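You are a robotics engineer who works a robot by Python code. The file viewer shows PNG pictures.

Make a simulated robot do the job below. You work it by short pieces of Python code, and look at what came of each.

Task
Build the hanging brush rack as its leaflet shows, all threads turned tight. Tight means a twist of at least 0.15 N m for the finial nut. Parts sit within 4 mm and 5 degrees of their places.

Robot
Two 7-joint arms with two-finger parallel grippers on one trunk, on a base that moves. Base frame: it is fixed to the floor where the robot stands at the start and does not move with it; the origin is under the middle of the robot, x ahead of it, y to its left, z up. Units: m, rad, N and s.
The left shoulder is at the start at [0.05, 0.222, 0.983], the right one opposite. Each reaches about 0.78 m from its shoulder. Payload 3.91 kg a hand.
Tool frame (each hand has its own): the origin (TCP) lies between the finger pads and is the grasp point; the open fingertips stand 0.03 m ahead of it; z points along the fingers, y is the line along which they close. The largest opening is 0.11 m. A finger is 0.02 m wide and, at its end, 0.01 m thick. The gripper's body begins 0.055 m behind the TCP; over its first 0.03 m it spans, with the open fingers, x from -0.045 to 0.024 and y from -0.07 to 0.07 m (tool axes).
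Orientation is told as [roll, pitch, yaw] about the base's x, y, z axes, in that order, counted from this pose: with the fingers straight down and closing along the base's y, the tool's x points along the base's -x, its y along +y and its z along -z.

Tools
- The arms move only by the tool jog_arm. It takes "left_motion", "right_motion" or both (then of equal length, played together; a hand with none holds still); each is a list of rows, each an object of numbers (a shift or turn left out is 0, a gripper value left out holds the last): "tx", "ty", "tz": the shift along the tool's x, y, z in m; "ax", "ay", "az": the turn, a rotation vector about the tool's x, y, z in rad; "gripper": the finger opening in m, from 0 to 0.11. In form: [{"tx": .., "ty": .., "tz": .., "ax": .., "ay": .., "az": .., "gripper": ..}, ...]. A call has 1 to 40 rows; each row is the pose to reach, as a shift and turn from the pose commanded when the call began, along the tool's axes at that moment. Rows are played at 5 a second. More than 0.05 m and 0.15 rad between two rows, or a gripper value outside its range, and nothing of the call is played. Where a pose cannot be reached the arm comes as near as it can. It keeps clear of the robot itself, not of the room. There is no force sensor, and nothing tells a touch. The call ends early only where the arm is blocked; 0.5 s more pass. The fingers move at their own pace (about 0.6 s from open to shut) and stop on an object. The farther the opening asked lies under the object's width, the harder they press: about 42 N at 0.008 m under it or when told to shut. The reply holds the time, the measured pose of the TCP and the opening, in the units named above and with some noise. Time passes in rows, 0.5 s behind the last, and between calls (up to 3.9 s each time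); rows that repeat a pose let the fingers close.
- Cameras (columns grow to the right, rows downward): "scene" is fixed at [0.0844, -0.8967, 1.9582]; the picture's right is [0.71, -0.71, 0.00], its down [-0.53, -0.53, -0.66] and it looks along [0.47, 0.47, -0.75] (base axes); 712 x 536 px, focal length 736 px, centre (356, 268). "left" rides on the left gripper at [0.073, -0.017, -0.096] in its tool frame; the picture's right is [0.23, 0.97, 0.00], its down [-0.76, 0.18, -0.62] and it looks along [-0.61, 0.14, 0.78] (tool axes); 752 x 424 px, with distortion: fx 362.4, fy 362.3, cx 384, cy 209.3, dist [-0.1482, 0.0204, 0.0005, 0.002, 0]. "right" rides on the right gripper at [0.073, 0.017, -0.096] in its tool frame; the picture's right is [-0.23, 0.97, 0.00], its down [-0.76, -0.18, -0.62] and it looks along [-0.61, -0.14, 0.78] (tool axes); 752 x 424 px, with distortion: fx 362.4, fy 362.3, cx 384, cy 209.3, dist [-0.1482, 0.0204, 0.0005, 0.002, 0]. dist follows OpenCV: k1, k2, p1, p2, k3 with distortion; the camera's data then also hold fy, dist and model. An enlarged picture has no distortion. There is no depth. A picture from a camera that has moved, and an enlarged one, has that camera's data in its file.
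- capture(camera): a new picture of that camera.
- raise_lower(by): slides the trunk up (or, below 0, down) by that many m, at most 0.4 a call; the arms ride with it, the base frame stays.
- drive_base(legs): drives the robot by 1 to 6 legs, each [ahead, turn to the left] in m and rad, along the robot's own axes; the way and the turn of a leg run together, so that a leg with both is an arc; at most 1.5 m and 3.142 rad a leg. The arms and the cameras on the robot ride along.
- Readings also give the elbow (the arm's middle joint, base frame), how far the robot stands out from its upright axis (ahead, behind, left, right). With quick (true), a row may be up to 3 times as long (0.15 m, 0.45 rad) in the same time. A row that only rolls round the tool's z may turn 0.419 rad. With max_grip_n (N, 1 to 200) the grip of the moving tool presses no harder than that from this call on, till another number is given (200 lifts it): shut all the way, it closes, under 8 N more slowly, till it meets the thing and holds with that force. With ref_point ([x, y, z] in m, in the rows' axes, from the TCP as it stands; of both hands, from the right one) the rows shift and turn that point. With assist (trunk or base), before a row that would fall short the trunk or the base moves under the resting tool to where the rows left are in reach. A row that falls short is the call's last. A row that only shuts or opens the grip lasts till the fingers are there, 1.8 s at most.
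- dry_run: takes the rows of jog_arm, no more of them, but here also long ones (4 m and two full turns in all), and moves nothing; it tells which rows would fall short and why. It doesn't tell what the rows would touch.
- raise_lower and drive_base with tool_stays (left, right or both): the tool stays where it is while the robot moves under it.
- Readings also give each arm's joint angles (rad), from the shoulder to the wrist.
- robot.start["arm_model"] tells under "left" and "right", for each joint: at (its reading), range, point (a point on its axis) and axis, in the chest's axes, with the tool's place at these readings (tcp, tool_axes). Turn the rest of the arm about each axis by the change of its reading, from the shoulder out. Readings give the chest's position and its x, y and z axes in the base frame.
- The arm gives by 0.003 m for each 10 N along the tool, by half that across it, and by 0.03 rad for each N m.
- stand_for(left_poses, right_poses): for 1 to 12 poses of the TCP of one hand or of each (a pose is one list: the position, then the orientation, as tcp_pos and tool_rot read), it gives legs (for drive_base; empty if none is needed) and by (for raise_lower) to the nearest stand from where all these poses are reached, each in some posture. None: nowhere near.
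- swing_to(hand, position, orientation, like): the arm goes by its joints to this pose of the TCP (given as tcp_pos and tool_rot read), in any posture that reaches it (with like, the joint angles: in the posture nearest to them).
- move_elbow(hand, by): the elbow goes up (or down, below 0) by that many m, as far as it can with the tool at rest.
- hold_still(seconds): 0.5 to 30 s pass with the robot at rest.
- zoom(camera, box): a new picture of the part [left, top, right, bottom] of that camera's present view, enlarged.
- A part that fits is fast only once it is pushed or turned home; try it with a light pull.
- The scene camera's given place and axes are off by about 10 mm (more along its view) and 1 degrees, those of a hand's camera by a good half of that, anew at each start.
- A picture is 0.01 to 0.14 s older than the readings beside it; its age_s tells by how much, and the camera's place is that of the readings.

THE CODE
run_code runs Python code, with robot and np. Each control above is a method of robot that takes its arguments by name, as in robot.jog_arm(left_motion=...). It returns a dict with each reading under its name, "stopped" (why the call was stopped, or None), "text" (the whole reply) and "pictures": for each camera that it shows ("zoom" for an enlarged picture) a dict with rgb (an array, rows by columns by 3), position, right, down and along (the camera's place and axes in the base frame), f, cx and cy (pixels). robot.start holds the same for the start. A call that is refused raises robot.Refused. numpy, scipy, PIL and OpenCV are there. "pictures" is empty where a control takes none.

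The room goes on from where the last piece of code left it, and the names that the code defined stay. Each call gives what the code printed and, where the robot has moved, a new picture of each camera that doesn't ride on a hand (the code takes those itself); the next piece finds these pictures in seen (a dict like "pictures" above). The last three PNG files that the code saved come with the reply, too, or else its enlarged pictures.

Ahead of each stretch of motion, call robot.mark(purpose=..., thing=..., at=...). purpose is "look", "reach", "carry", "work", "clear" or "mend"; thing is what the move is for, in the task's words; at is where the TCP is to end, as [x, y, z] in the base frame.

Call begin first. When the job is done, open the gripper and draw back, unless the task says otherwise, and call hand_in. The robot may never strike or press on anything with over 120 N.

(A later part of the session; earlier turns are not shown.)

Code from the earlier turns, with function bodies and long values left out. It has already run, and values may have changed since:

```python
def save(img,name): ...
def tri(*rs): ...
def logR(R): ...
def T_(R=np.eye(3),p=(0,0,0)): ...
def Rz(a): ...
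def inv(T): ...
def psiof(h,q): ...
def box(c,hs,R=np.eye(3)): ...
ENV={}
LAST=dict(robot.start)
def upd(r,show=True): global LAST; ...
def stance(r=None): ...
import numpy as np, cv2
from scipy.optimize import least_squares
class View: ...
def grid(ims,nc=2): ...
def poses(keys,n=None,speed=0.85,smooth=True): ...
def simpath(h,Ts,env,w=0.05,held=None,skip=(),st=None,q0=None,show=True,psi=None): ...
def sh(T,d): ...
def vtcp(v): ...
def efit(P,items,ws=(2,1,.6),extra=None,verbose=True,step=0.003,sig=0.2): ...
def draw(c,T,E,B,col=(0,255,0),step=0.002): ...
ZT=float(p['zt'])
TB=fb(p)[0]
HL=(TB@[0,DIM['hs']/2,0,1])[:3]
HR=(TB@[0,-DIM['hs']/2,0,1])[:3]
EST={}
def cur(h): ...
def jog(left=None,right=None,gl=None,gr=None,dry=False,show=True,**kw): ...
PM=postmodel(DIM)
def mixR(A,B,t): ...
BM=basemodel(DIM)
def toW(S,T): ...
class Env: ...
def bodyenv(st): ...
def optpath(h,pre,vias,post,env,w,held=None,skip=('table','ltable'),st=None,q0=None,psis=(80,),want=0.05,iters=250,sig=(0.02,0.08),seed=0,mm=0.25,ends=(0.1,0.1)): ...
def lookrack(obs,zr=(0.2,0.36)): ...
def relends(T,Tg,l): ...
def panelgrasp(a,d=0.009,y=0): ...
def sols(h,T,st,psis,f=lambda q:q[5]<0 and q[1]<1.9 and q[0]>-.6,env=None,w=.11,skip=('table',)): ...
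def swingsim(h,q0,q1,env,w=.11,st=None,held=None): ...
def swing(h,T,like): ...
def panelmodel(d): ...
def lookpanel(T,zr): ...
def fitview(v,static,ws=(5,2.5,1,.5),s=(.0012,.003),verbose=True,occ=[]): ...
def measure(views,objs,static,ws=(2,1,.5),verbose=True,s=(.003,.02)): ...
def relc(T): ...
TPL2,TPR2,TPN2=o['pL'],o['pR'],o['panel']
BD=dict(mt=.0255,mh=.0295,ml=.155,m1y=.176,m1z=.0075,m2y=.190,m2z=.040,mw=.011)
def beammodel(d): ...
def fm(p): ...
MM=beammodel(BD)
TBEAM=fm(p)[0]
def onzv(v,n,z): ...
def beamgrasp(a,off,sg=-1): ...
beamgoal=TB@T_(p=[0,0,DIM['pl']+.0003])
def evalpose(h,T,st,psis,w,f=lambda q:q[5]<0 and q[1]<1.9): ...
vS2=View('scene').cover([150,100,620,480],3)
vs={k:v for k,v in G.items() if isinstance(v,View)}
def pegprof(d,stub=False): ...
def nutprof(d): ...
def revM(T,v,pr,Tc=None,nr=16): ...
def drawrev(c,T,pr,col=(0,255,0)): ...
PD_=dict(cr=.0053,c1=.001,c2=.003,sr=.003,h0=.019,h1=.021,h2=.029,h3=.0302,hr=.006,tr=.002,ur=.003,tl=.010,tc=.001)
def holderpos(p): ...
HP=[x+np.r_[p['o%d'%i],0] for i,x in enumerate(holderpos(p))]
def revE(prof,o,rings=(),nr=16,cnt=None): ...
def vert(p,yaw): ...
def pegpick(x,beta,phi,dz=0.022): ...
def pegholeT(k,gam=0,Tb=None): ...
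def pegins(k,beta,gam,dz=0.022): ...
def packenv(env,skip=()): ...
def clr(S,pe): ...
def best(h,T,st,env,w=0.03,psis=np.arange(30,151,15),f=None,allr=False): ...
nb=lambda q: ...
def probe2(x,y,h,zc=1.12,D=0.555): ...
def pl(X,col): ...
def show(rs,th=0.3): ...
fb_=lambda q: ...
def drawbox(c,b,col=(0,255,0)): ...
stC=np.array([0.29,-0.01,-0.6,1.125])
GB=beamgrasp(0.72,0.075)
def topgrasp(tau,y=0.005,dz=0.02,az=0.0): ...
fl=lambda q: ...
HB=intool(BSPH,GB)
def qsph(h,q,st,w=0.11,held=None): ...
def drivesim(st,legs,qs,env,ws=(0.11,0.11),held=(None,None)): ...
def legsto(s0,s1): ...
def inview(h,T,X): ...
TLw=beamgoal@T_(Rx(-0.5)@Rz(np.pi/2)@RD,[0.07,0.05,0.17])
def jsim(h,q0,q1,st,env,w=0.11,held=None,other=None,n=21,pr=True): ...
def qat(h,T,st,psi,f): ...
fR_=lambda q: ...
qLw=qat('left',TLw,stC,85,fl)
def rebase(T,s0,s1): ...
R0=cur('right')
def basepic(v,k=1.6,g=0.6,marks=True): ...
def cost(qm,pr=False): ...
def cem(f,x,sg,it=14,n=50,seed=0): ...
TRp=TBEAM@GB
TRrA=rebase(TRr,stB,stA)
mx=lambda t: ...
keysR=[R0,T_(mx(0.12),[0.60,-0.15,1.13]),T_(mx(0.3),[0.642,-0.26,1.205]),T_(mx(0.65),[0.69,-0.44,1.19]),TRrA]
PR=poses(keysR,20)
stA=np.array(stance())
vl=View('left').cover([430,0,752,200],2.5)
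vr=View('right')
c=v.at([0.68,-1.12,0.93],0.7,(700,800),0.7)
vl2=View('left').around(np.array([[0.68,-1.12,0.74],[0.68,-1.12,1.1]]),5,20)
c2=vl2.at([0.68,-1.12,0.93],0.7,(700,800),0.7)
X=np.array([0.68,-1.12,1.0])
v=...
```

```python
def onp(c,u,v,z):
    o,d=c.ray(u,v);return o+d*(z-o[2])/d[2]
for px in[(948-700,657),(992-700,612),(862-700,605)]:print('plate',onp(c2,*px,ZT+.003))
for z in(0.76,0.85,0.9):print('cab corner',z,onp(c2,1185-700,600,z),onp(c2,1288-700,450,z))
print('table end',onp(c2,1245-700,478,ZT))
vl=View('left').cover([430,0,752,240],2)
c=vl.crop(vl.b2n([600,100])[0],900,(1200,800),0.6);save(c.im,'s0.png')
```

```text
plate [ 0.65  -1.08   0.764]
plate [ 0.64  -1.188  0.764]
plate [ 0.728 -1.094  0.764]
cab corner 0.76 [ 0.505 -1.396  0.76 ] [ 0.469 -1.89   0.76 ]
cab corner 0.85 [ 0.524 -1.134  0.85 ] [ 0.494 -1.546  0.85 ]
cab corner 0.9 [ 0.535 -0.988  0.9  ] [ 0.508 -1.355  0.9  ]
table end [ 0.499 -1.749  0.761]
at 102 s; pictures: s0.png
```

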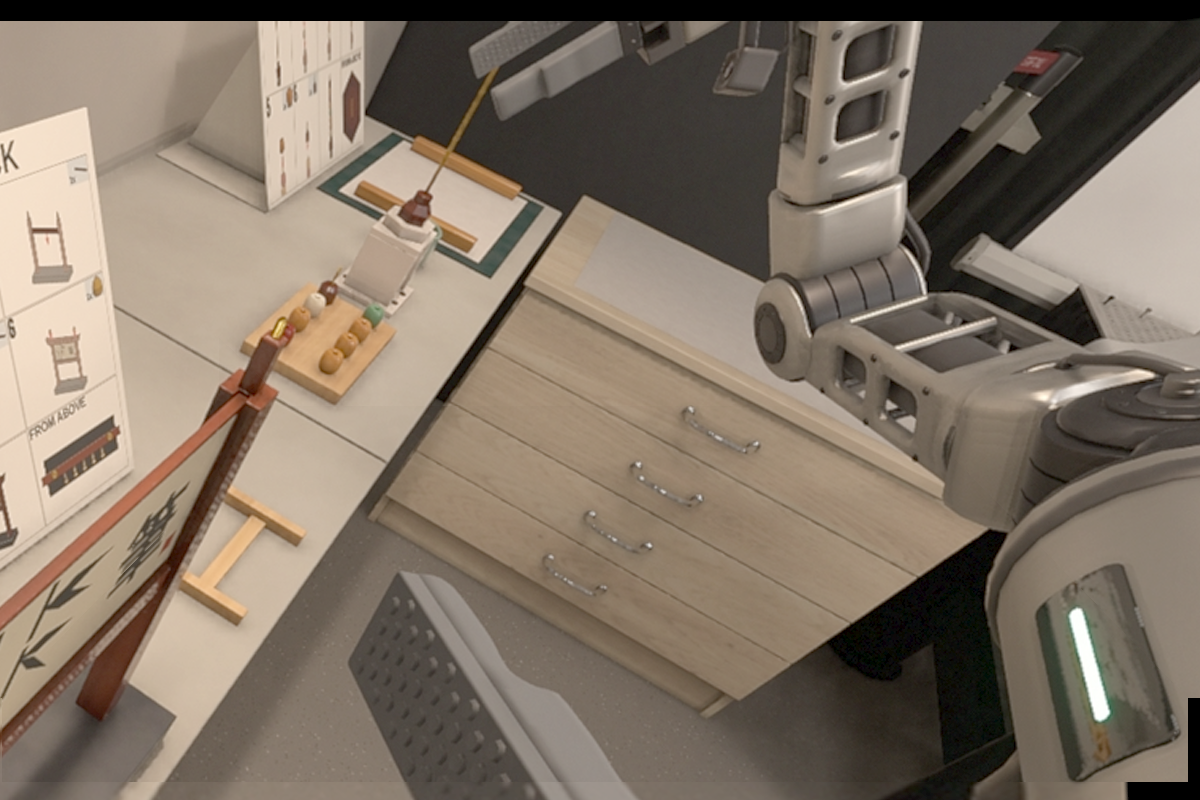

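```python
a_=onp(c,370,520,0);b_=onp(c,705,716,0);print(a_,b_)
o,d=c.ray(527,283);print('top',o+d*(a_[1]-o[1])/d[1])
ENV['cab']=box([(a_[0]+b_[0])/2,(a_[1]+b_[1])/2-0.24,0.42],[abs(a_[0]-b_[0])/2+.02,0.27,0.42],Rz(np.arctan2(a_[1]-b_[1],a_[0]-b_[0])))
ENV['rod']=box([0.683,-1.14,0.98],[0.01,0.015,0.22]);ENV['kit']=box([0.683,-1.14,0.84],[0.05,0.06,0.08])
qR=np.array(LAST['right_joint angles'])
for stB in(np.array([0.287,-0.545,1.0,1.125]),):
    lAB=legsto(stA,stB);drivesim(stA,lAB,(qLw,qR),ENV,ws=(0.11,0.07))
    for dd in([0,0,0],[0,-0.02,0.04],[0,-0.04,0.10],[-0.01,-0.04,0.17],[-0.03,-0.02,0.27],[-0.08,0.02,0.33]):
      for psi in(45,60):
        q=qat('right',sh(TRp,dd),stB,psi,lambda q:q[0]>-1 and q[1]<1.57 and q[5]<0)
        if q is None:print(dd,None);continue
        S=qsph('right',q,stB,0.06);print(dd,psi,q.round(2),[clr(S,packenv({k:ENV[k]})) for k in('leaf','wall')])
```

```text
[ 0.453 -1.831  0.   ] [-0.409 -1.779  0.   ]
top [ 0.47  -1.831  0.613]
[ 0.    -1.273] [ 0.216 -0.232 -1.348  1.125] {'left': (0.063, 'pRt', 5, np.float64(0.92)), 'right': (0.289, 'leaf', 39, np.float64(0.0))}
[0.321 0.   ] [ 0.287 -0.545 -1.348  1.125] {'left': (0.071, 'pRt', 5, np.float64(0.0)), 'right': (0.538, 'table', 0, np.float64(1.0))}
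[0.    2.348] [ 0.287 -0.545  1.     1.125] {'left': (0.081, 'pRt', 6, np.float64(0.33)), 'right': (0.038, 'rod', 39, np.float64(0.46))}
[0, 0, 0] 45 [ 0.5   0.93  0.07  0.65  1.44 -1.27 -1.37] [(0.033, 'leaf', 10), (0.028, 'wall', 20)]
[0, 0, 0] 60 [ 0.5   1.01 -0.18  0.65  1.69 -1.18 -1.37] [(0.037, 'leaf', 10), (0.028, 'wall', 20)]
[0, -0.02, 0.04] 45 [ 0.4   0.98  0.19  0.8   1.43 -1.35 -1.28] [(0.049, 'leaf', 11), (0.026, 'wall', 20)]
[0, -0.02, 0.04] 60 [ 0.38  1.08 -0.04  0.8   1.67 -1.25 -1.28] [(0.052, 'leaf', 11), (0.026, 'wall', 20)]
[0, -0.04, 0.1] 45 [ 0.33  1.07  0.29  0.92  1.45 -1.46 -1.18] [(0.062, 'leaf', 11), (0.025, 'wall', 20)]
[0, -0.04, 0.1] 60 [ 0.28  1.18  0.1   0.92  1.69 -1.34 -1.18] [(0.068, 'leaf', 11), (0.025, 'wall', 20)]
[-0.01, -0.04, 0.17] 45 [ 0.32  1.15  0.35  1.06  1.49 -1.56 -1.03] [(0.047, 'leaf', 26), (0.035, 'wall', 20)]
[-0.01, -0.04, 0.17] 60 [ 0.22  1.28  0.22  1.06  1.71 -1.42 -1.03] [(0.047, 'leaf', 26), (0.035, 'wall', 20)]
[-0.03, -0.02, 0.27] 45 [ 0.57  1.27  0.18  1.17  1.55 -1.66 -0.81] [(0.042, 'leaf', 33), (0.056, 'wall', 20)]
[-0.03, -0.02, 0.27] 60 [ 0.51  1.41  0.01  1.17  1.77 -1.52 -0.82] [(0.042, 'leaf', 33), (0.056, 'wall', 20)]
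[-0.08, 0.02, 0.33] 45 [ 0.76  1.3   0.03  1.38  1.59 -1.71 -0.54] [(0.072, 'leaf', 33), (0.109, 'wall', 20)]
[-0.08, 0.02, 0.33] 60 [ 0.87  1.46 -0.28  1.38  1.79 -1.54 -0.56] [(0.072, 'leaf', 33), (0.109, 'wall', 20)]
at 102 s; pictures: none, as the robot has not moved
```

```python
stB=np.array([0.287,-0.538,1.0,1.125])
TLwA=rebase(TLw,stC,stA)
robot.mark(purpose='clear',thing='rack',at=TLwA[:3,3].round(3).tolist())
r=swing('left',TLwA,qLw)
stA=np.array(stance());qL=np.array(LAST['left_joint angles']);qR=np.array(LAST['right_joint angles'])
lAB=legsto(np.r_[LAST['robot x, y, heading'],stA[3]],stB);drivesim(stA,lAB,(qL,qR),ENV,ws=(0.11,0.07))
```

```text
t 104.1 stopped None base [0.2174, -0.2313, -0.075] chest [0.2153, -0.2306, 1.1235] out [0.504, 0.293, 0.523, 0.554]
  left [0.6438, -0.0398, 1.2333] [-0.001, 0.495, 2.003] w 0.11 q [2.374, 0.981, -1.689, 1.632, -0.913, 1.602, -0.267] psi 85
  right [0.6451, -0.6612, 1.1417] [-0.007, -0.723, 0.425] w 0.0702 q [0.937, 1.124, -0.096, 1.719, 1.482, -1.752, -0.138] psi 41
[ 0.    -1.273] [ 0.215 -0.231 -1.348  1.124] {'left': (0.063, 'pRt', 5, np.float64(0.92)), 'right': (0.289, 'leaf', 39, np.float64(0.0))}
[0.314 0.   ] [ 0.285 -0.537 -1.348  1.124] {'left': (0.071, 'pRt', 5, np.float64(0.0)), 'right': (0.539, 'table', 0, np.float64(1.0))}
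[0.    2.348] [ 0.285 -0.537  1.     1.124] {'left': (0.079, 'pRt', 6, np.float64(0.33)), 'right': (0.045, 'rod', 39, np.float64(0.46))}
at 104 s; pictures: scene
```

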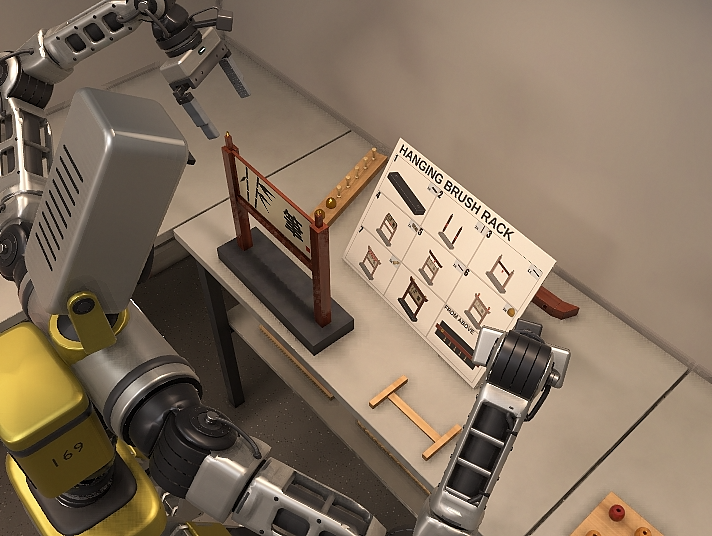

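```python
robot.mark(purpose='reach',thing='top beam',at=TRp[:3,3].round(3).tolist())
EST.clear();r=upd(robot.drive_base(legs=lAB[:2]))
st=np.array(stance());qL=np.array(LAST['left_joint angles']);qR=np.array(LAST['right_joint angles'])
drivesim(st,[[0,1.0-st[2]]],(qL,qR),ENV,ws=(0.11,0.07))
vl=View('left');vr=View('right')
for v in(vl,vr):print(inview(v.cam,vtcp(v),[0.683,-1.14,0.95]))
save(np.vstack([basepic(vl,1.3,marks=False),basepic(vr,1.3,marks=False)]),'s0.png')
```

```text
t 109.6 stopped None base [0.2866, -0.5386, -1.337] chest [0.2874, -0.5427, 1.122] out [0.505, 0.293, 0.523, 0.554]
  left [0.5996, -0.8908, 1.2337] [0.0, 0.496, 0.736] w 0.11 q [2.374, 0.981, -1.688, 1.632, -0.911, 1.602, -0.267] psi 85
  right [0.0073, -1.0812, 1.141] [-0.004, -0.724, -0.839] w 0.0702 q [0.939, 1.124, -0.098, 1.719, 1.48, -1.752, -0.138] psi 41
[0.    2.337] [ 0.287 -0.543  1.     1.122] {'left': (0.078, 'pRt', 6, np.float64(0.33)), 'right': (0.04, 'rod', 39, np.float64(0.46))}
(array([-0.676, -0.564]), np.float64(0.35152893949336456))
(array([ 0.902, -0.34 ]), np.float64(0.5744041794310608))
at 110 s; pictures: scene, s0.png
```

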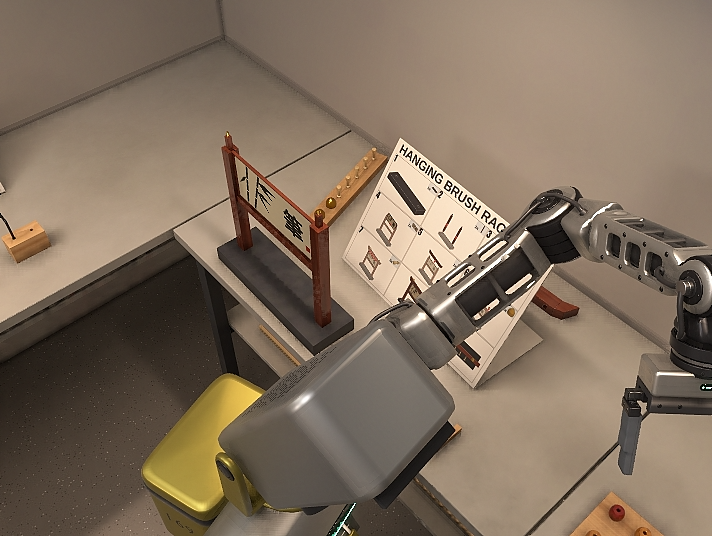

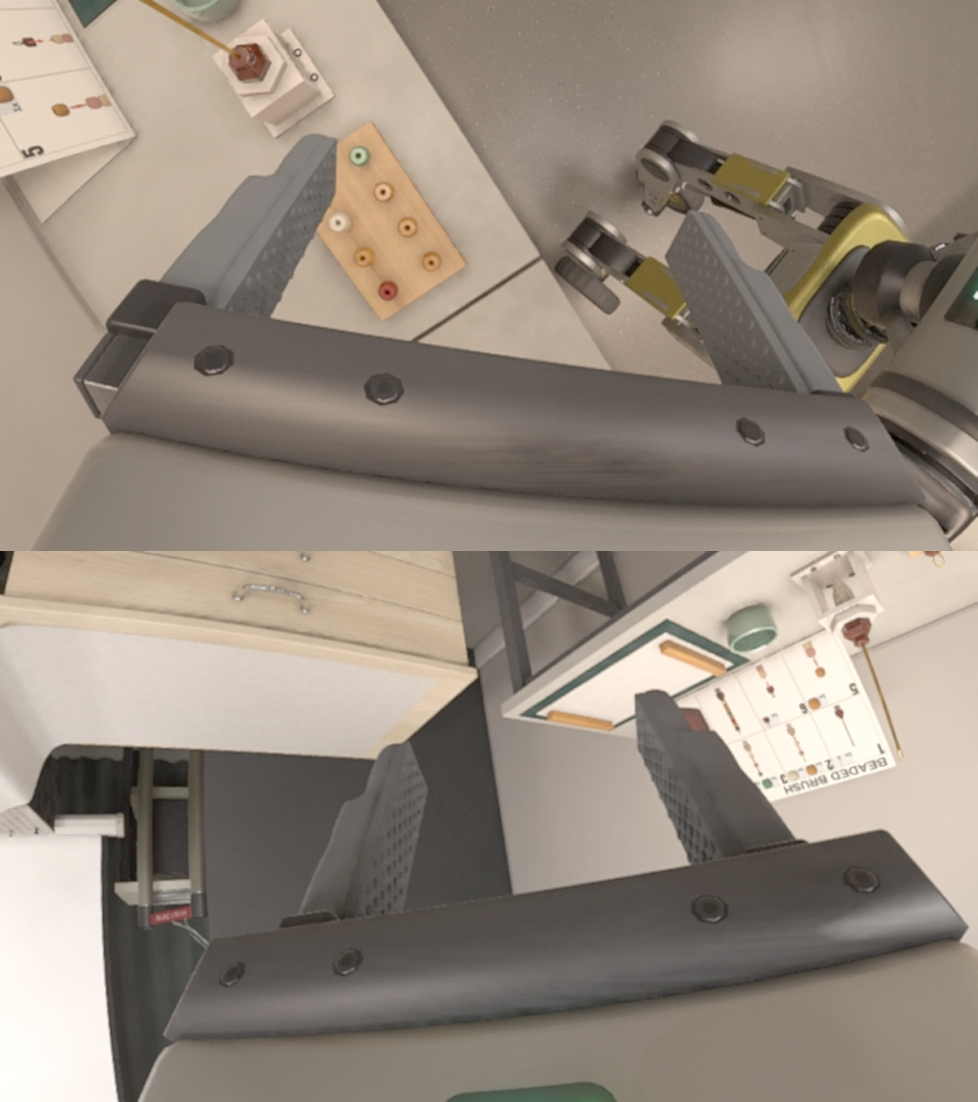

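```python
rl=vl.ray(vl.b2n([236/1.3,54/1.3])[0]);rr_=vr.ray(vr.b2n([864/1.3,(647-551)/1.3])[0])
X,e=tri(rl,rr_);print(X,e)
o,d=vr.ray(vr.b2n([901/1.3,(757-551)/1.3])[0]);t_=((X-o)[:2]@d[:2])/(d[:2]@d[:2]);print('top',o+d*t_)
ENV['rod']=box([X[0],X[1],0.93],[0.005,0.005,0.15])
drivesim(st,[[0,1.0-st[2]]],(qL,qR),ENV,ws=(0.11,0.07))
```

```text
[ 0.689 -1.14   0.895] [0.0011, 0.0011]
top [ 0.689 -1.14   1.06 ]
[0.    2.337] [ 0.287 -0.543  1.     1.122] {'left': (0.078, 'pRt', 6, np.float64(0.33)), 'right': (0.068, 'rod', 39, np.float64(0.46))}
at 110 s; pictures: none, as the robot has not moved
```

```python
EST.clear();r=upd(robot.drive_base(legs=[[0,float(1.0-st[2])]]))
stB=np.array(stance());print(stB)
vS30=View('scene').cover([180,110,620,400],3)
vr=View('right')
save(basepic(vr,1.5,marks=False),'s0.png')
```

```text
t 115.3 stopped None base [0.292, -0.5421, 0.962] chest [0.2875, -0.5427, 1.1221] out [0.505, 0.293, 0.523, 0.554]
  left [0.3415, -0.0757, 1.2337] [0.001, 0.498, 3.038] w 0.11 q [2.372, 0.981, -1.688, 1.632, -0.913, 1.602, -0.267] psi 85
  right [0.8772, -0.3906, 1.1417] [-0.005, -0.725, 1.464] w 0.0702 q [0.939, 1.124, -0.098, 1.719, 1.48, -1.752, -0.138] psi 41
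[ 0.287 -0.543  0.962  1.122]
at 115 s; pictures: scene, s0.png
```

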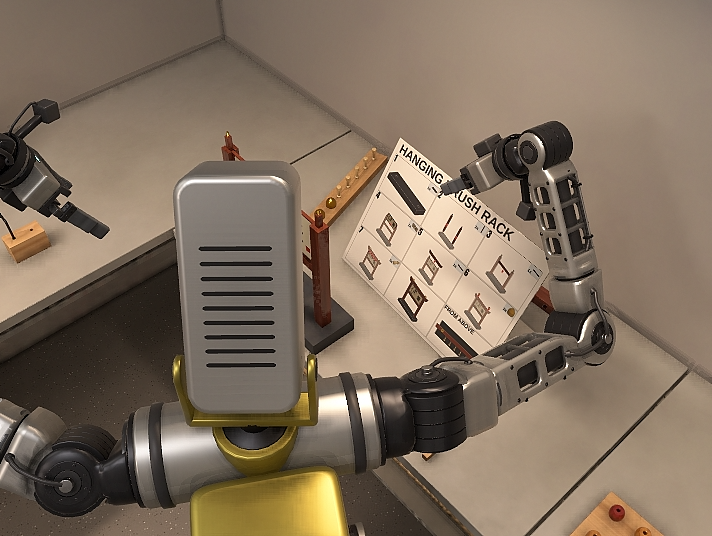

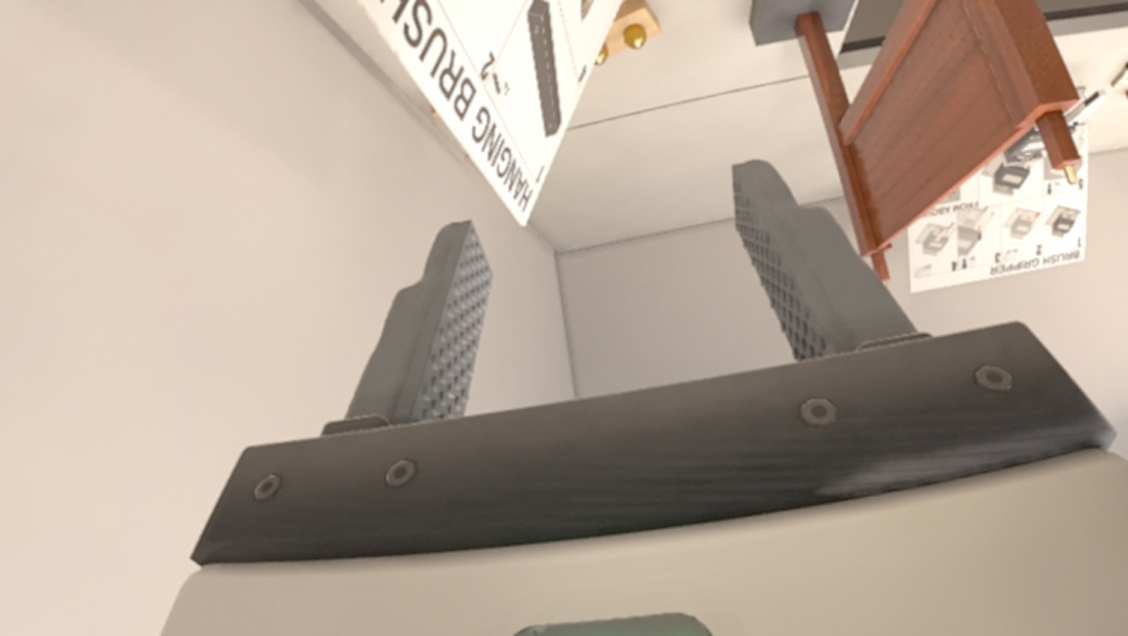

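```python
vr.around(np.array([[*HR[:2],1.11],[*HR[:2],0.98],[*HL[:2],1.11],[*HL[:2],0.79]]),3)
RACK2=[(TB,BM),(TPL2,PM),(TPR2,PM)]
print(fitview(vr,RACK2),vr.d*1e3)
T0=cur('right')
TRl=sh(TRp,[-0.003,-0.045,0.085])
keys=[T0,T_(mixR(T0[:3,:3],TRp[:3,:3],.5),TRp[:3,3]+[-0.06,0.0,0.32]),sh(TRp,[-0.008,-0.045,0.21]),TRl]
PR=poses(keys);print(len(PR));simpath('right',PR,ENV,0.065)
for psi in(40,50,60):
    q=qat('right',TRp,stB,psi,fR_);print(psi,q.round(2),clr(qsph('right',q,stB,0.06),packenv({k:ENV[k] for k in('leaf',)})))
print(jog(right=PR+poses([TRl,TRp]),dry=True)['text'])
```

```text
fit [('right', 64, 64, 0.14), ('right', 106, 135, 0.26), ('right', 78, 78, 0.16)]
 view right [-1.28  0.22  0.97  0.53 -0.51 -2.58]
None [-1.275  0.22   0.972  0.526 -0.511 -2.577]
12
  right 0 [ 0.887 -0.399  1.141] [ 0.95  1.14 -0.1   1.68  1.49 -1.75 -0.18] psi41 m0.26 (0.0929, 'leaf', 39) 
  right 1 [ 0.908 -0.415  1.14 ] [ 0.92  1.17 -0.08  1.6   1.51 -1.74 -0.27] psi41 m0.26 (0.0903, 'leaf', 39) 
  right 2 [ 0.939 -0.44   1.133] [ 0.9   1.21 -0.05  1.49  1.53 -1.74 -0.4 ] psi41 m0.27 (0.0889, 'leaf', 33) 
  right 3 [ 0.969 -0.464  1.121] [ 0.88  1.23 -0.04  1.36  1.53 -1.74 -0.54] psi41 m0.27 (0.0714, 'leaf', 33) 
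  right 4 [ 0.996 -0.487  1.102] [ 0.85  1.24 -0.02  1.23  1.53 -1.73 -0.69] psi41 m0.28 (0.0591, 'leaf', 33) 
  right 5 [ 1.016 -0.505  1.072] [ 0.76  1.25  0.03  1.14  1.53 -1.69 -0.81] psi43 m0.31 (0.0468, 'leaf', 33) 
  right 6 [ 1.03  -0.518  1.036] [ 0.66  1.23  0.08  1.06  1.53 -1.65 -0.92] psi44 m0.36 (0.0401, 'wall', 20) 
  right 7 [ 1.037 -0.523  0.997] [ 0.55  1.2   0.13  1.03  1.53 -1.59 -1.  ] psi46 m0.41 (0.0323, 'wall', 20) 
  right 8 [ 1.04  -0.523  0.956] [ 0.46  1.16  0.17  1.    1.52 -1.53 -1.06] psi47 m0.48 (0.0298, 'wall', 20) 
  right 9 [ 1.042 -0.523  0.916] [ 0.4   1.12  0.17  0.96  1.52 -1.46 -1.12] psi49 m0.54 (0.0283, 'wall', 20) 
  right 10 [ 1.042 -0.523  0.89 ] [ 0.38  1.08  0.17  0.93  1.51 -1.43 -1.17] psi49 m0.58 (0.0278, 'wall', 20) 
  right 11 [ 1.042 -0.523  0.877] [ 0.38  1.07  0.17  0.91  1.51 -1.41 -1.2 ] psi49 m0.60 (0.0278, 'wall', 20) 
40 [ 0.58  0.88  0.07  0.63  1.36 -1.29 -1.37] (0.031, 'leaf', 10)
50 [ 0.58  0.93 -0.1   0.63  1.52 -1.24 -1.37] (0.035, 'leaf', 10)
60 [ 0.6   0.99 -0.28  0.63  1.69 -1.18 -1.37] (0.037, 'leaf', 10)
Traceback (most recent call last):
  File "code126", line 10, in <module>
    print(jog(right=PR+poses([TRl,TRp]),dry=True)['text'])
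          ~~~~~~~~~~~~~~~~~~~~~~~~~~~~~~~~~~~~~~~^^^^^^^^
TypeError: string indices must be integers, not 'str'
at 115 s; pictures: scene, 885_zoom.png, 886_zoom.png
```

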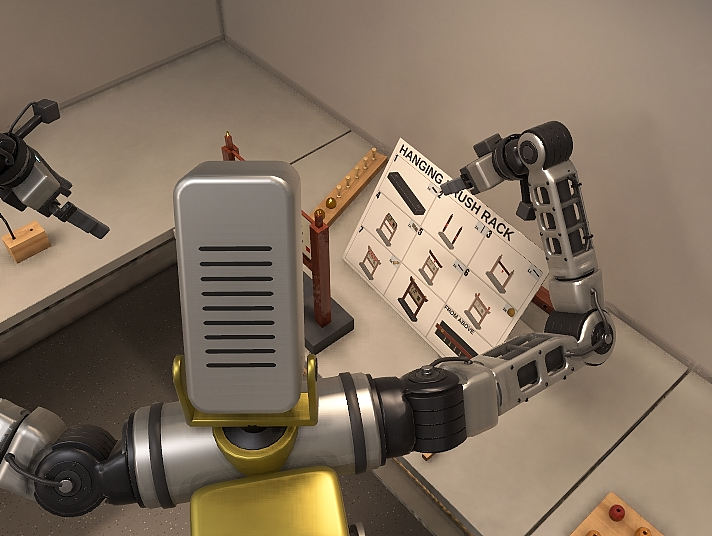

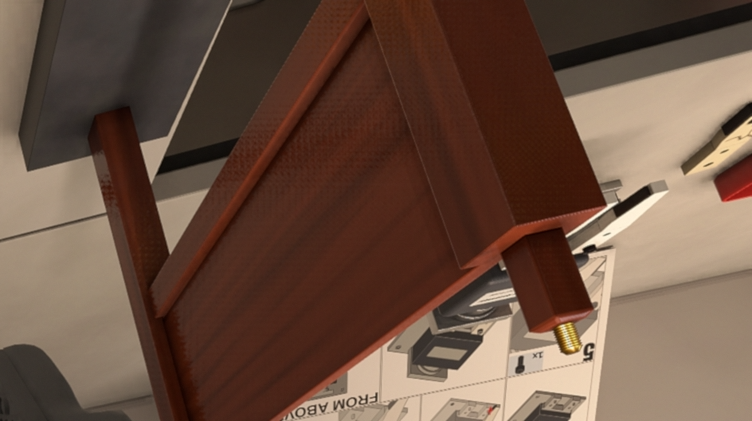

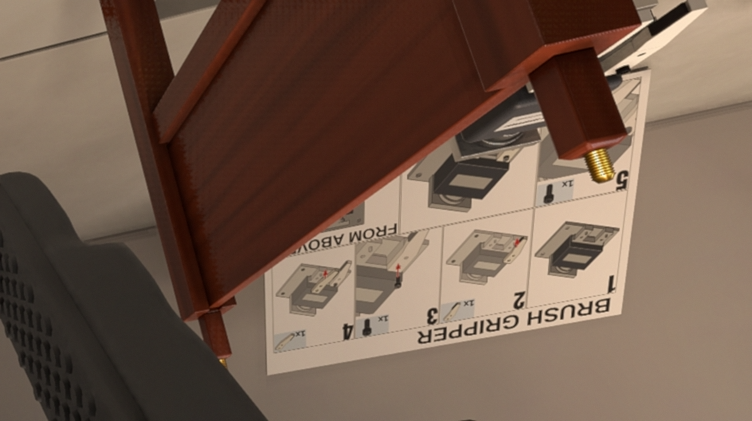

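```python
print(jog(right=PR+poses([TRl,TRp]),dry=True))
robot.mark(purpose='reach',thing='top beam',at=TRp[:3,3].round(3).tolist())
r=jog(right=PR,gr=0.056)
vR31=View('right').cover([150,0,620,330],2.5);vS31=View('scene').around((TBEAM@np.array([[0,-.2,0,1],[0,-.1,0.05,1]]).T).T[:,:3],6)
c=vR31.crop(vR31.b2n([385,130])[0],362*2.6,(1250,750),0.7);draw(c,TBEAM,*MM);drawbox(c,ENV['prop'],(255,255,0));save(c.im,'s0.png')
```

```text
every row is in reach
t 118.3 stopped None base [0.292, -0.5421, 0.962] chest [0.2874, -0.5427, 1.1221] out [0.487, 0.293, 0.523, 0.728]
  left [0.3418, -0.0757, 1.2337] [0.001, 0.498, 3.038] w 0.11 q [2.372, 0.981, -1.688, 1.632, -0.913, 1.602, -0.267] psi 85
  right [1.0426, -0.5217, 0.877] [0.003, -0.719, 1.487] w 0.0559 q [0.365, 1.058, 0.204, 0.916, 1.485, -1.424, -1.194] psi 48
   err right [0.5 1.  0. ] [-1.  2. -3.]
at 118 s; pictures: scene, s0.png
```

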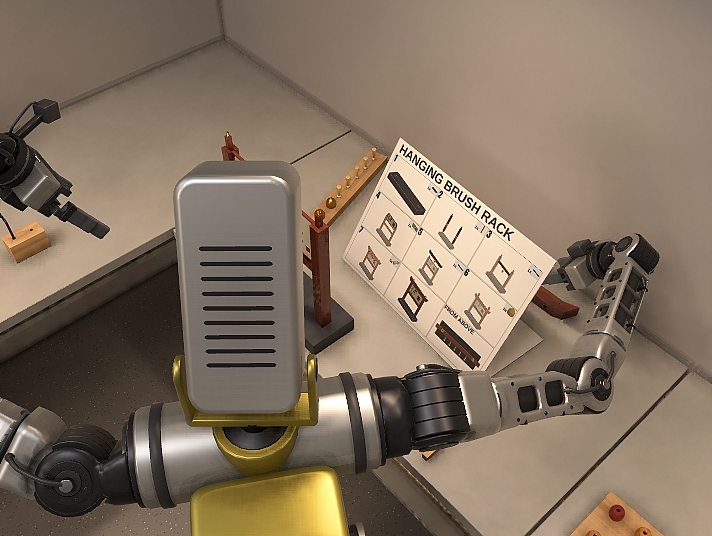

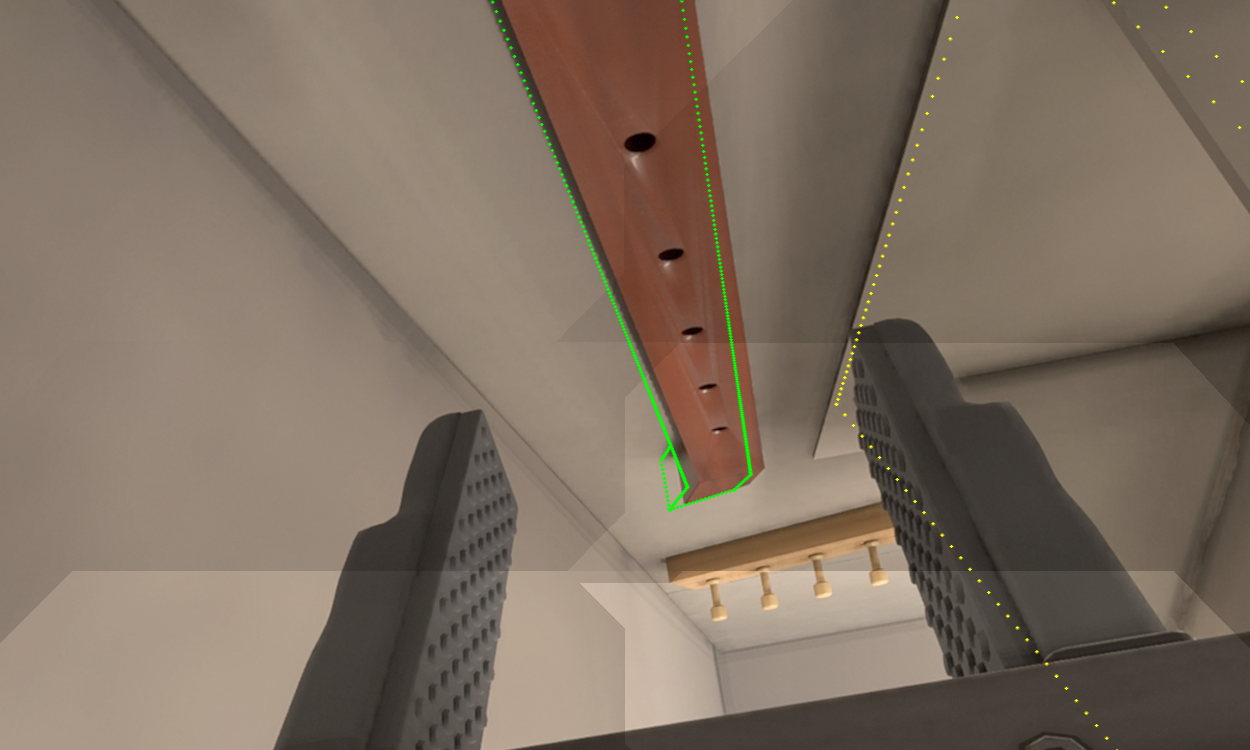

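```python
vR31.around((TBEAM@np.array([[-.013,-.1,0.015,1],[-.013,.19,0.015,1]]).T).T[:,:3],5).around(np.array(HP[3:])+[0,0,.015],6)
def ringE(c,r,n,axis=0,k=16):
    th=np.arange(k)*2*np.pi/k;a,b=[i for i in range(3) if i!=axis];X=np.tile(np.array(c,float),(k,1));D=np.zeros((k,3))
    X[:,a]+=r*np.cos(th);X[:,b]+=r*np.sin(th);D[:,a]=-np.sin(th);D[:,b]=np.cos(th);N=np.tile(np.array(n,float),(k,1))
    return np.hstack([X-D*.00135,X+D*.00135,N,N])
def holesE(d): return np.vstack([ringE([-BD['mt']/2,k*d['sp']+d['y0'],d['hz']],d['r'],[-1,0,0]) for k in range(-2,3)])
def beamT(p): return T_(Rz(p['yaw'])@TBEAM[:3,:3],TBEAM[:3,3]+np.r_[p['xy'],0])
camf=lambda p:vR31.T(d=p['v'])
fB=lambda p:(beamT(p),np.array(MM[0]),MM[1])
def fPg(p):
    Tc=camf(p);E=[];pr=pegprof(PD_)
    for x in HP[3:]:e=revE(pr[0],Tc[:3,3]-x,pr[1],8,pr[2]);e[:,:3]+=x;e[:,3:6]+=x;E.append(e)
    return np.eye(4),np.vstack(E),[]
P={'xy':(np.zeros(2),.004),'yaw':(0.012,.02),'v':(np.zeros(6),np.r_[[.0015]*3,[.003]*3])}
p,sd,M=efit(P,[(vR31,fB,camf),(vS2,fB,None),(vR31,fPg,camf)],ws=(4,2,1,.5))
print({k:np.round(np.array(p[k])*1e3,2) for k in p},{k:np.round(np.array(sd[k])*1e3,2) for k in p})
vR31.d=p['v'];TBEAM2=beamT(p)
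HD=dict(sp=0.0448,y0=0.,hz=0.0146,r=0.003)
ph,sd,M=efit({'sp':(.0448,.001),'y0':(0.,.003),'hz':(.0146,.002),'r':(.003,.0005)},[(vR31,lambda p:(TBEAM2,holesE(p),[]),None)],ws=(3,1.5,.8,.4));print(ph,sd)
c=vR31.crop(vR31.b2n([405,110])[0],362*5,(1000,1000),0.7);draw(c,TBEAM2,*MM);E=holesE(ph);c.dots((E[:,:3]+E[:,3:6])/2@TBEAM2[:3,:3].T+TBEAM2[:3,3],(0,255,255),1);save(c.im,'s0.png')
```

```text
fit [('right', 41, 98, 0.1), ('scene', 113, 221, 0.17), ('right', 398, 408, 0.07)]
{'xy': array([-1.71, -0.08]), 'yaw': np.float64(9.96), 'v': array([ 1.43, -1.93,  1.79, -4.24, -5.43,  0.34])} {'xy': array([0.15, 0.11]), 'yaw': np.float64(0.87), 'v': array([0.39, 0.54, 0.47, 0.81, 0.59, 1.12])}
fit [('right', 229, 240, 0.09)]
{'sp': np.float64(0.04424843280251703), 'y0': np.float64(-0.001719475410475595), 'hz': np.float64(0.013830483515939886), 'r': np.float64(0.00016604597720709148)} {'sp': np.float64(7.245829079197197e-05), 'y0': np.float64(0.00010404177259631164), 'hz': np.float64(8.622322677118395e-05), 'r': np.float64(6.472580074889916e-05)}
at 118 s; pictures: s0.png
```

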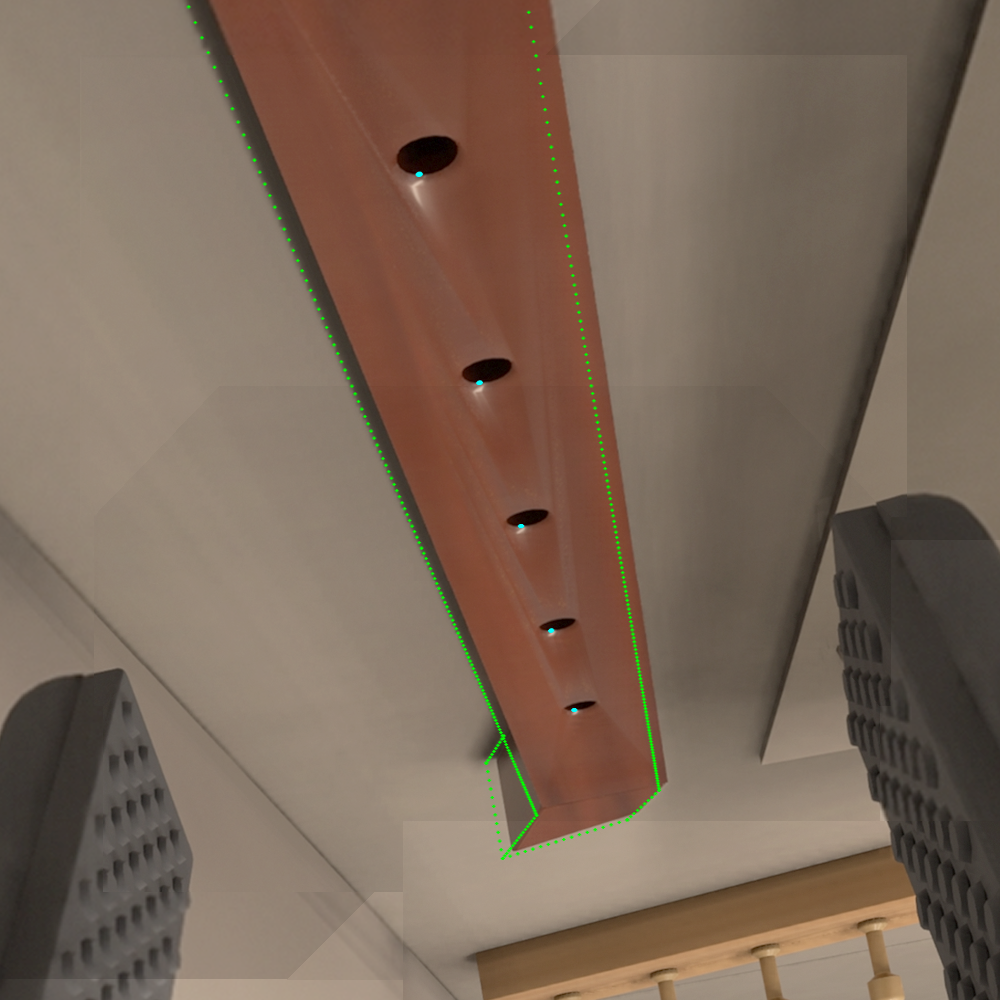

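```python
vR31.d=np.zeros(6)
cc=c
hp=[(427,155),(487,370),(527,518),(557,624),(579,706)]
HD=dict(sp=0.0448,y0=0.,hz=BD['mh']/2,r=0.003)
def rs(x):
    p={'xy':x[:2],'yaw':x[2]};T=beamT(p);Tc=vR31.T(d=x[3:9]);R=[]
    for k,u in zip(range(-2,3),hp):
        X=(T@[-BD['mt']/2,k*x[9],HD['hz'],1])[:3];R+=list((vR31.norm(X,Tc)[0]-cc.n(*u))*cc.f/1.0)
    R+=list((T@[0,-.15,0,1]-TBEAM@[0,-.15,0,1])[:2]/.0005)+list(x[3:9]/np.r_[[.0015]*3,[.003]*3])+[(x[9]-.0448)/.0003]
    return R
s=least_squares(rs,np.r_[np.zeros(9),.0448],x_scale=.001);print(s.x*1e3,s.cost)
P={'xy':(s.x[:2],.002),'yaw':(s.x[2],.01),'v':(s.x[3:9],np.r_[[.0015]*3,[.003]*3]),'sp':(s.x[9],.0003),'r':(.003,.0003),'hz':(HD['hz'],.0005)}
fH=lambda p:(beamT(p),holesE({**HD,**p}),[])
p,sd,M=efit(P,[(vR31,fB,camf),(vR31,fH,camf),(vS2,fB,None)],ws=(1,.6,.4))
print({k:np.round(np.array(p[k])*1e3,2) for k in p})
vR31.d=p['v'];TBEAM2=beamT(p);HD.update({k:float(p[k]) for k in('sp','r','hz')})
c=vR31.crop(vR31.b2n([405,110])[0],362*5,(1000,1000),0.7);draw(c,TBEAM2,*MM);E=holesE(HD);c.dots((E[:,:3]+E[:,3:6])/2@TBEAM2[:3,:3].T+TBEAM2[:3,3],(0,255,255),1)
for x in HP[3:]:drawrev(c,T_(p=x),pegprof(PD_))
save(c.im,'s0.png')
print('hand true - read',(vtcp(vR31)[:3,3]-cur('right')[:3,3])*1e3)
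```

```text
[-2.394  0.015 15.025 -0.796  1.362  1.357 -0.371 -0.553 -0.497 45.029] 1.9077281296754869
fit [('right', 74, 99, 0.1), ('right', 240, 240, 0.12), ('scene', 110, 221, 0.17)]
{'xy': array([-2.23, -0.14]), 'yaw': np.float64(13.15), 'v': array([-0.65,  1.09,  2.21, -0.59, -2.52, -0.03]), 'sp': np.float64(44.86), 'r': np.float64(2.96), 'hz': np.float64(14.82)}
hand true - read [-0.74  -0.398  1.137]
at 118 s; pictures: s0.png
```

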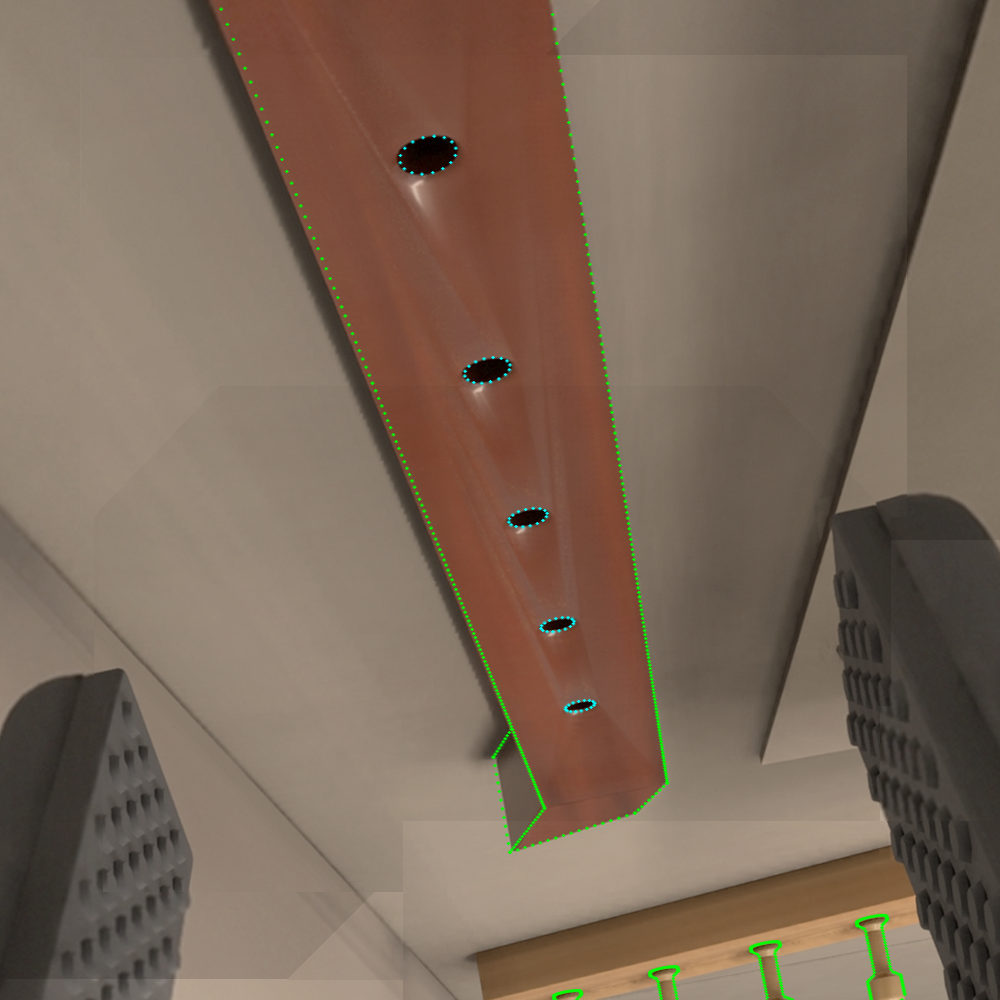

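```python
TBEAM=TBEAM2;TRp=sh(TBEAM@GB,[0,0,0.001])
EST['right']=vtcp(vR31)
PR=poses([EST['right'],sh(TRp,[0,-0.012,0.025]),TRp],7);simpath('right',PR,ENV,0.056,skip=('table',))
w=BD['mh'];PR2=PR+[TRp]*5;g=[0.056]*4+[0.052,0.048,0.046]+[w+.010,w+.005,w+.001,w-.004,0]
print(jog(right=PR2,gr=g,dry=True))
r=jog(right=PR2,gr=g)
vR32=View('right').cover([150,0,620,330],2.5);vS32=View('scene').around((TBEAM@np.array([[0,-.2,0,1],[0,-.1,0.05,1]]).T).T[:,:3],6)
c=vR32.crop(vR32.b2n([385,130])[0],362*2.6,(1250,750),0.7);draw(c,TBEAM,*MM);save(c.im,'s0.png')
```

```text
right 0 [ 1.042 -0.519  0.872] [ 0.4   1.05  0.17  0.9   1.48 -1.41 -1.2 ] psi48 m0.60 (0.0278, 'wall', 20) 
  right 1 [ 1.043 -0.511  0.858] [ 0.43  1.02  0.15  0.86  1.46 -1.4  -1.23] psi46 m0.61 (0.0275, 'wall', 20) 
  right 2 [ 1.044 -0.503  0.843] [ 0.47  0.98  0.13  0.81  1.43 -1.38 -1.26] psi45 m0.63 (0.0273, 'wall', 20) 
  right 3 [ 1.044 -0.495  0.829] [ 0.5   0.95  0.11  0.77  1.41 -1.36 -1.3 ] psi43 m0.65 (0.0273, 'wall', 20) 
  right 4 [ 1.044 -0.488  0.814] [ 0.53  0.92  0.1   0.71  1.38 -1.34 -1.33] psi42 m0.67 (0.0277, 'wall', 21) 
  right 5 [ 1.044 -0.481  0.799] [ 0.57  0.89  0.08  0.66  1.36 -1.31 -1.37] psi40 m0.69 (0.0282, 'wall', 21) 
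  right 6 [ 1.044 -0.478  0.793] [ 0.58  0.88  0.06  0.62  1.36 -1.3  -1.39] psi40 m0.71 (0.0284, 'wall', 21) 
every row is in reach
t 121.4 stopped None base [0.292, -0.5421, 0.962] chest [0.2874, -0.5427, 1.1221] out [0.518, 0.293, 0.523, 0.706]
  left [0.3417, -0.0757, 1.2337] [0.001, 0.498, 3.038] w 0.11 q [2.372, 0.981, -1.688, 1.632, -0.913, 1.602, -0.267] psi 85
  right [1.0433, -0.4794, 0.7904] [-0.001, -0.721, 1.506] w 0.0299 q [0.564, 0.888, 0.063, 0.632, 1.384, -1.295, -1.389] psi 41
   err right [-0.8 -1.7 -2.6] [ 1. -1. -0.]
at 121 s; pictures: scene, s0.png
```

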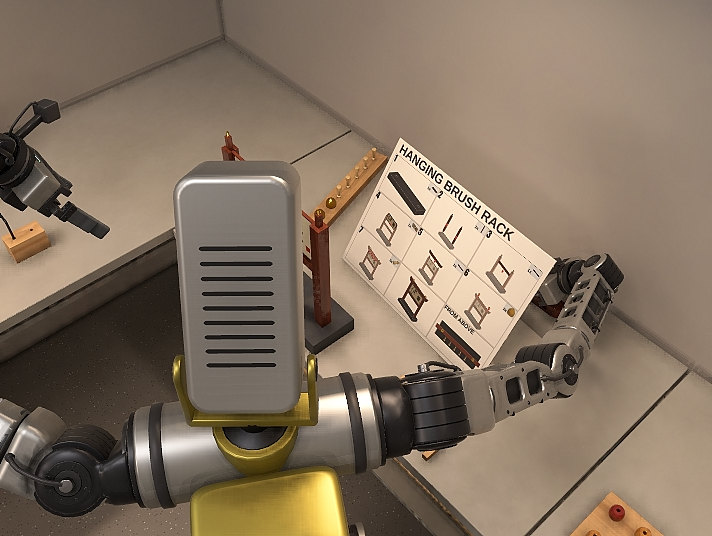

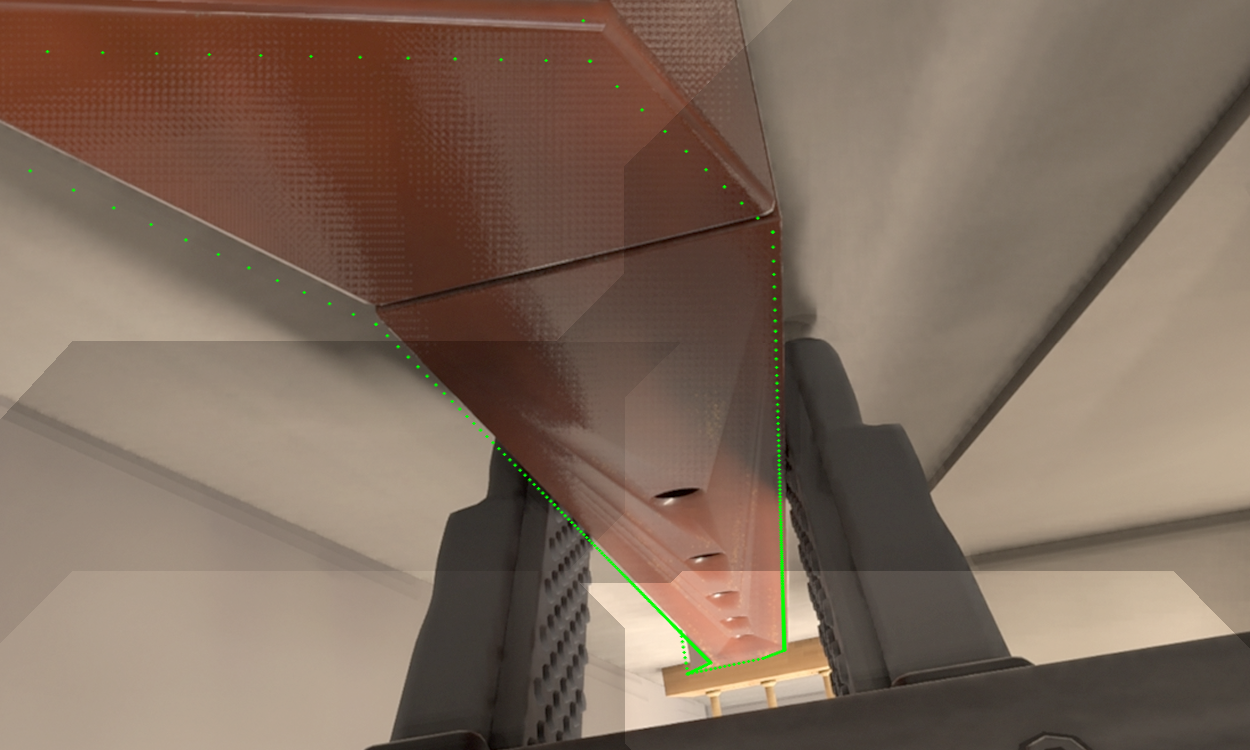

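```python
stB=np.array(stance());qL=np.array(LAST['left_joint angles']);qR=np.array(LAST['right_joint angles']);SL=qsph('left',qL,stB)
TRc=beamgoal@T_(p=[0,-0.04,0.095])@GB;TRcB=rebase(TRc,stC,stB);print(TRcB[:3,3],(TRcB@inv(GB))[:3,3])
T0=EST.get('right',cur('right'));Tb0=T0@inv(GB);Tb1=TRcB@inv(GB)
print(np.linalg.norm(logR(T0[:3,:3].T@TRcB[:3,:3])))
TRu=sh(T0,[-0.005,-0.02,0.30]);qu=qat('right',TRu,stB,45,fR_);print(qu.round(2))
qRc=qat('right',TRc,stC,55,lambda q:q[0]>0 and q[5]<0);print(qRc.round(2))
jsim('right',qu,qRc,stB,ENV,0.03,HB,SL)
```

```text
[ 0.51  -0.184  1.171] [ 0.421 -0.156  1.156]
2.07248317195019
[ 1.2   1.25 -0.41  0.91  1.56 -1.69 -0.91]
[ 1.05  0.61 -0.78  2.13  1.29 -0.61 -1.46]
   (np.float64(0.0), (0.033, 'wall', 21), (0.309, 'chest', 0), 0.304, [1.04, -0.5, 1.09])
   (np.float64(0.1), (0.045, 'leaf', 57), (0.303, 'chest', 0), 0.304, [1.03, -0.44, 1.09])
   (np.float64(0.2), (0.027, 'leaf', 55), (0.298, 'chest', 0), 0.304, [1.01, -0.38, 1.09])
   (np.float64(0.3), (0.031, 'leaf', 48), (0.291, 'chest', 0), 0.304, [0.97, -0.32, 1.09])
   (np.float64(0.4), (0.037, 'leaf', 42), (0.284, 'chest', 0), 0.304, [0.93, -0.27, 1.1])
   (np.float64(0.5), (0.022, 'pLt', 58), (0.277, 'chest', 0), 0.304, [0.87, -0.22, 1.1])
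   (np.float64(0.6), (0.017, 'panel', 54), (0.269, 'chest', 0), 0.267, [0.81, -0.19, 1.11])
   (np.float64(0.7), (0.024, 'pRt', 26), (0.261, 'chest', 0), 0.168, [0.74, -0.16, 1.12])
   (np.float64(0.8), (-0.004, 'pRt', 27), (0.249, 'chest', 3), 0.074, [0.66, -0.15, 1.14])
   (np.float64(0.9), (0.021, 'pRt', 18), (0.222, 'chest', 5), 0.05, [0.58, -0.16, 1.15])
   (np.float64(1.0), (0.029, 'pRt', 18), (0.189, 'chest', 8), 0.016, [0.51, -0.18, 1.17])
at 121 s; pictures: none, as the robot has not moved
```

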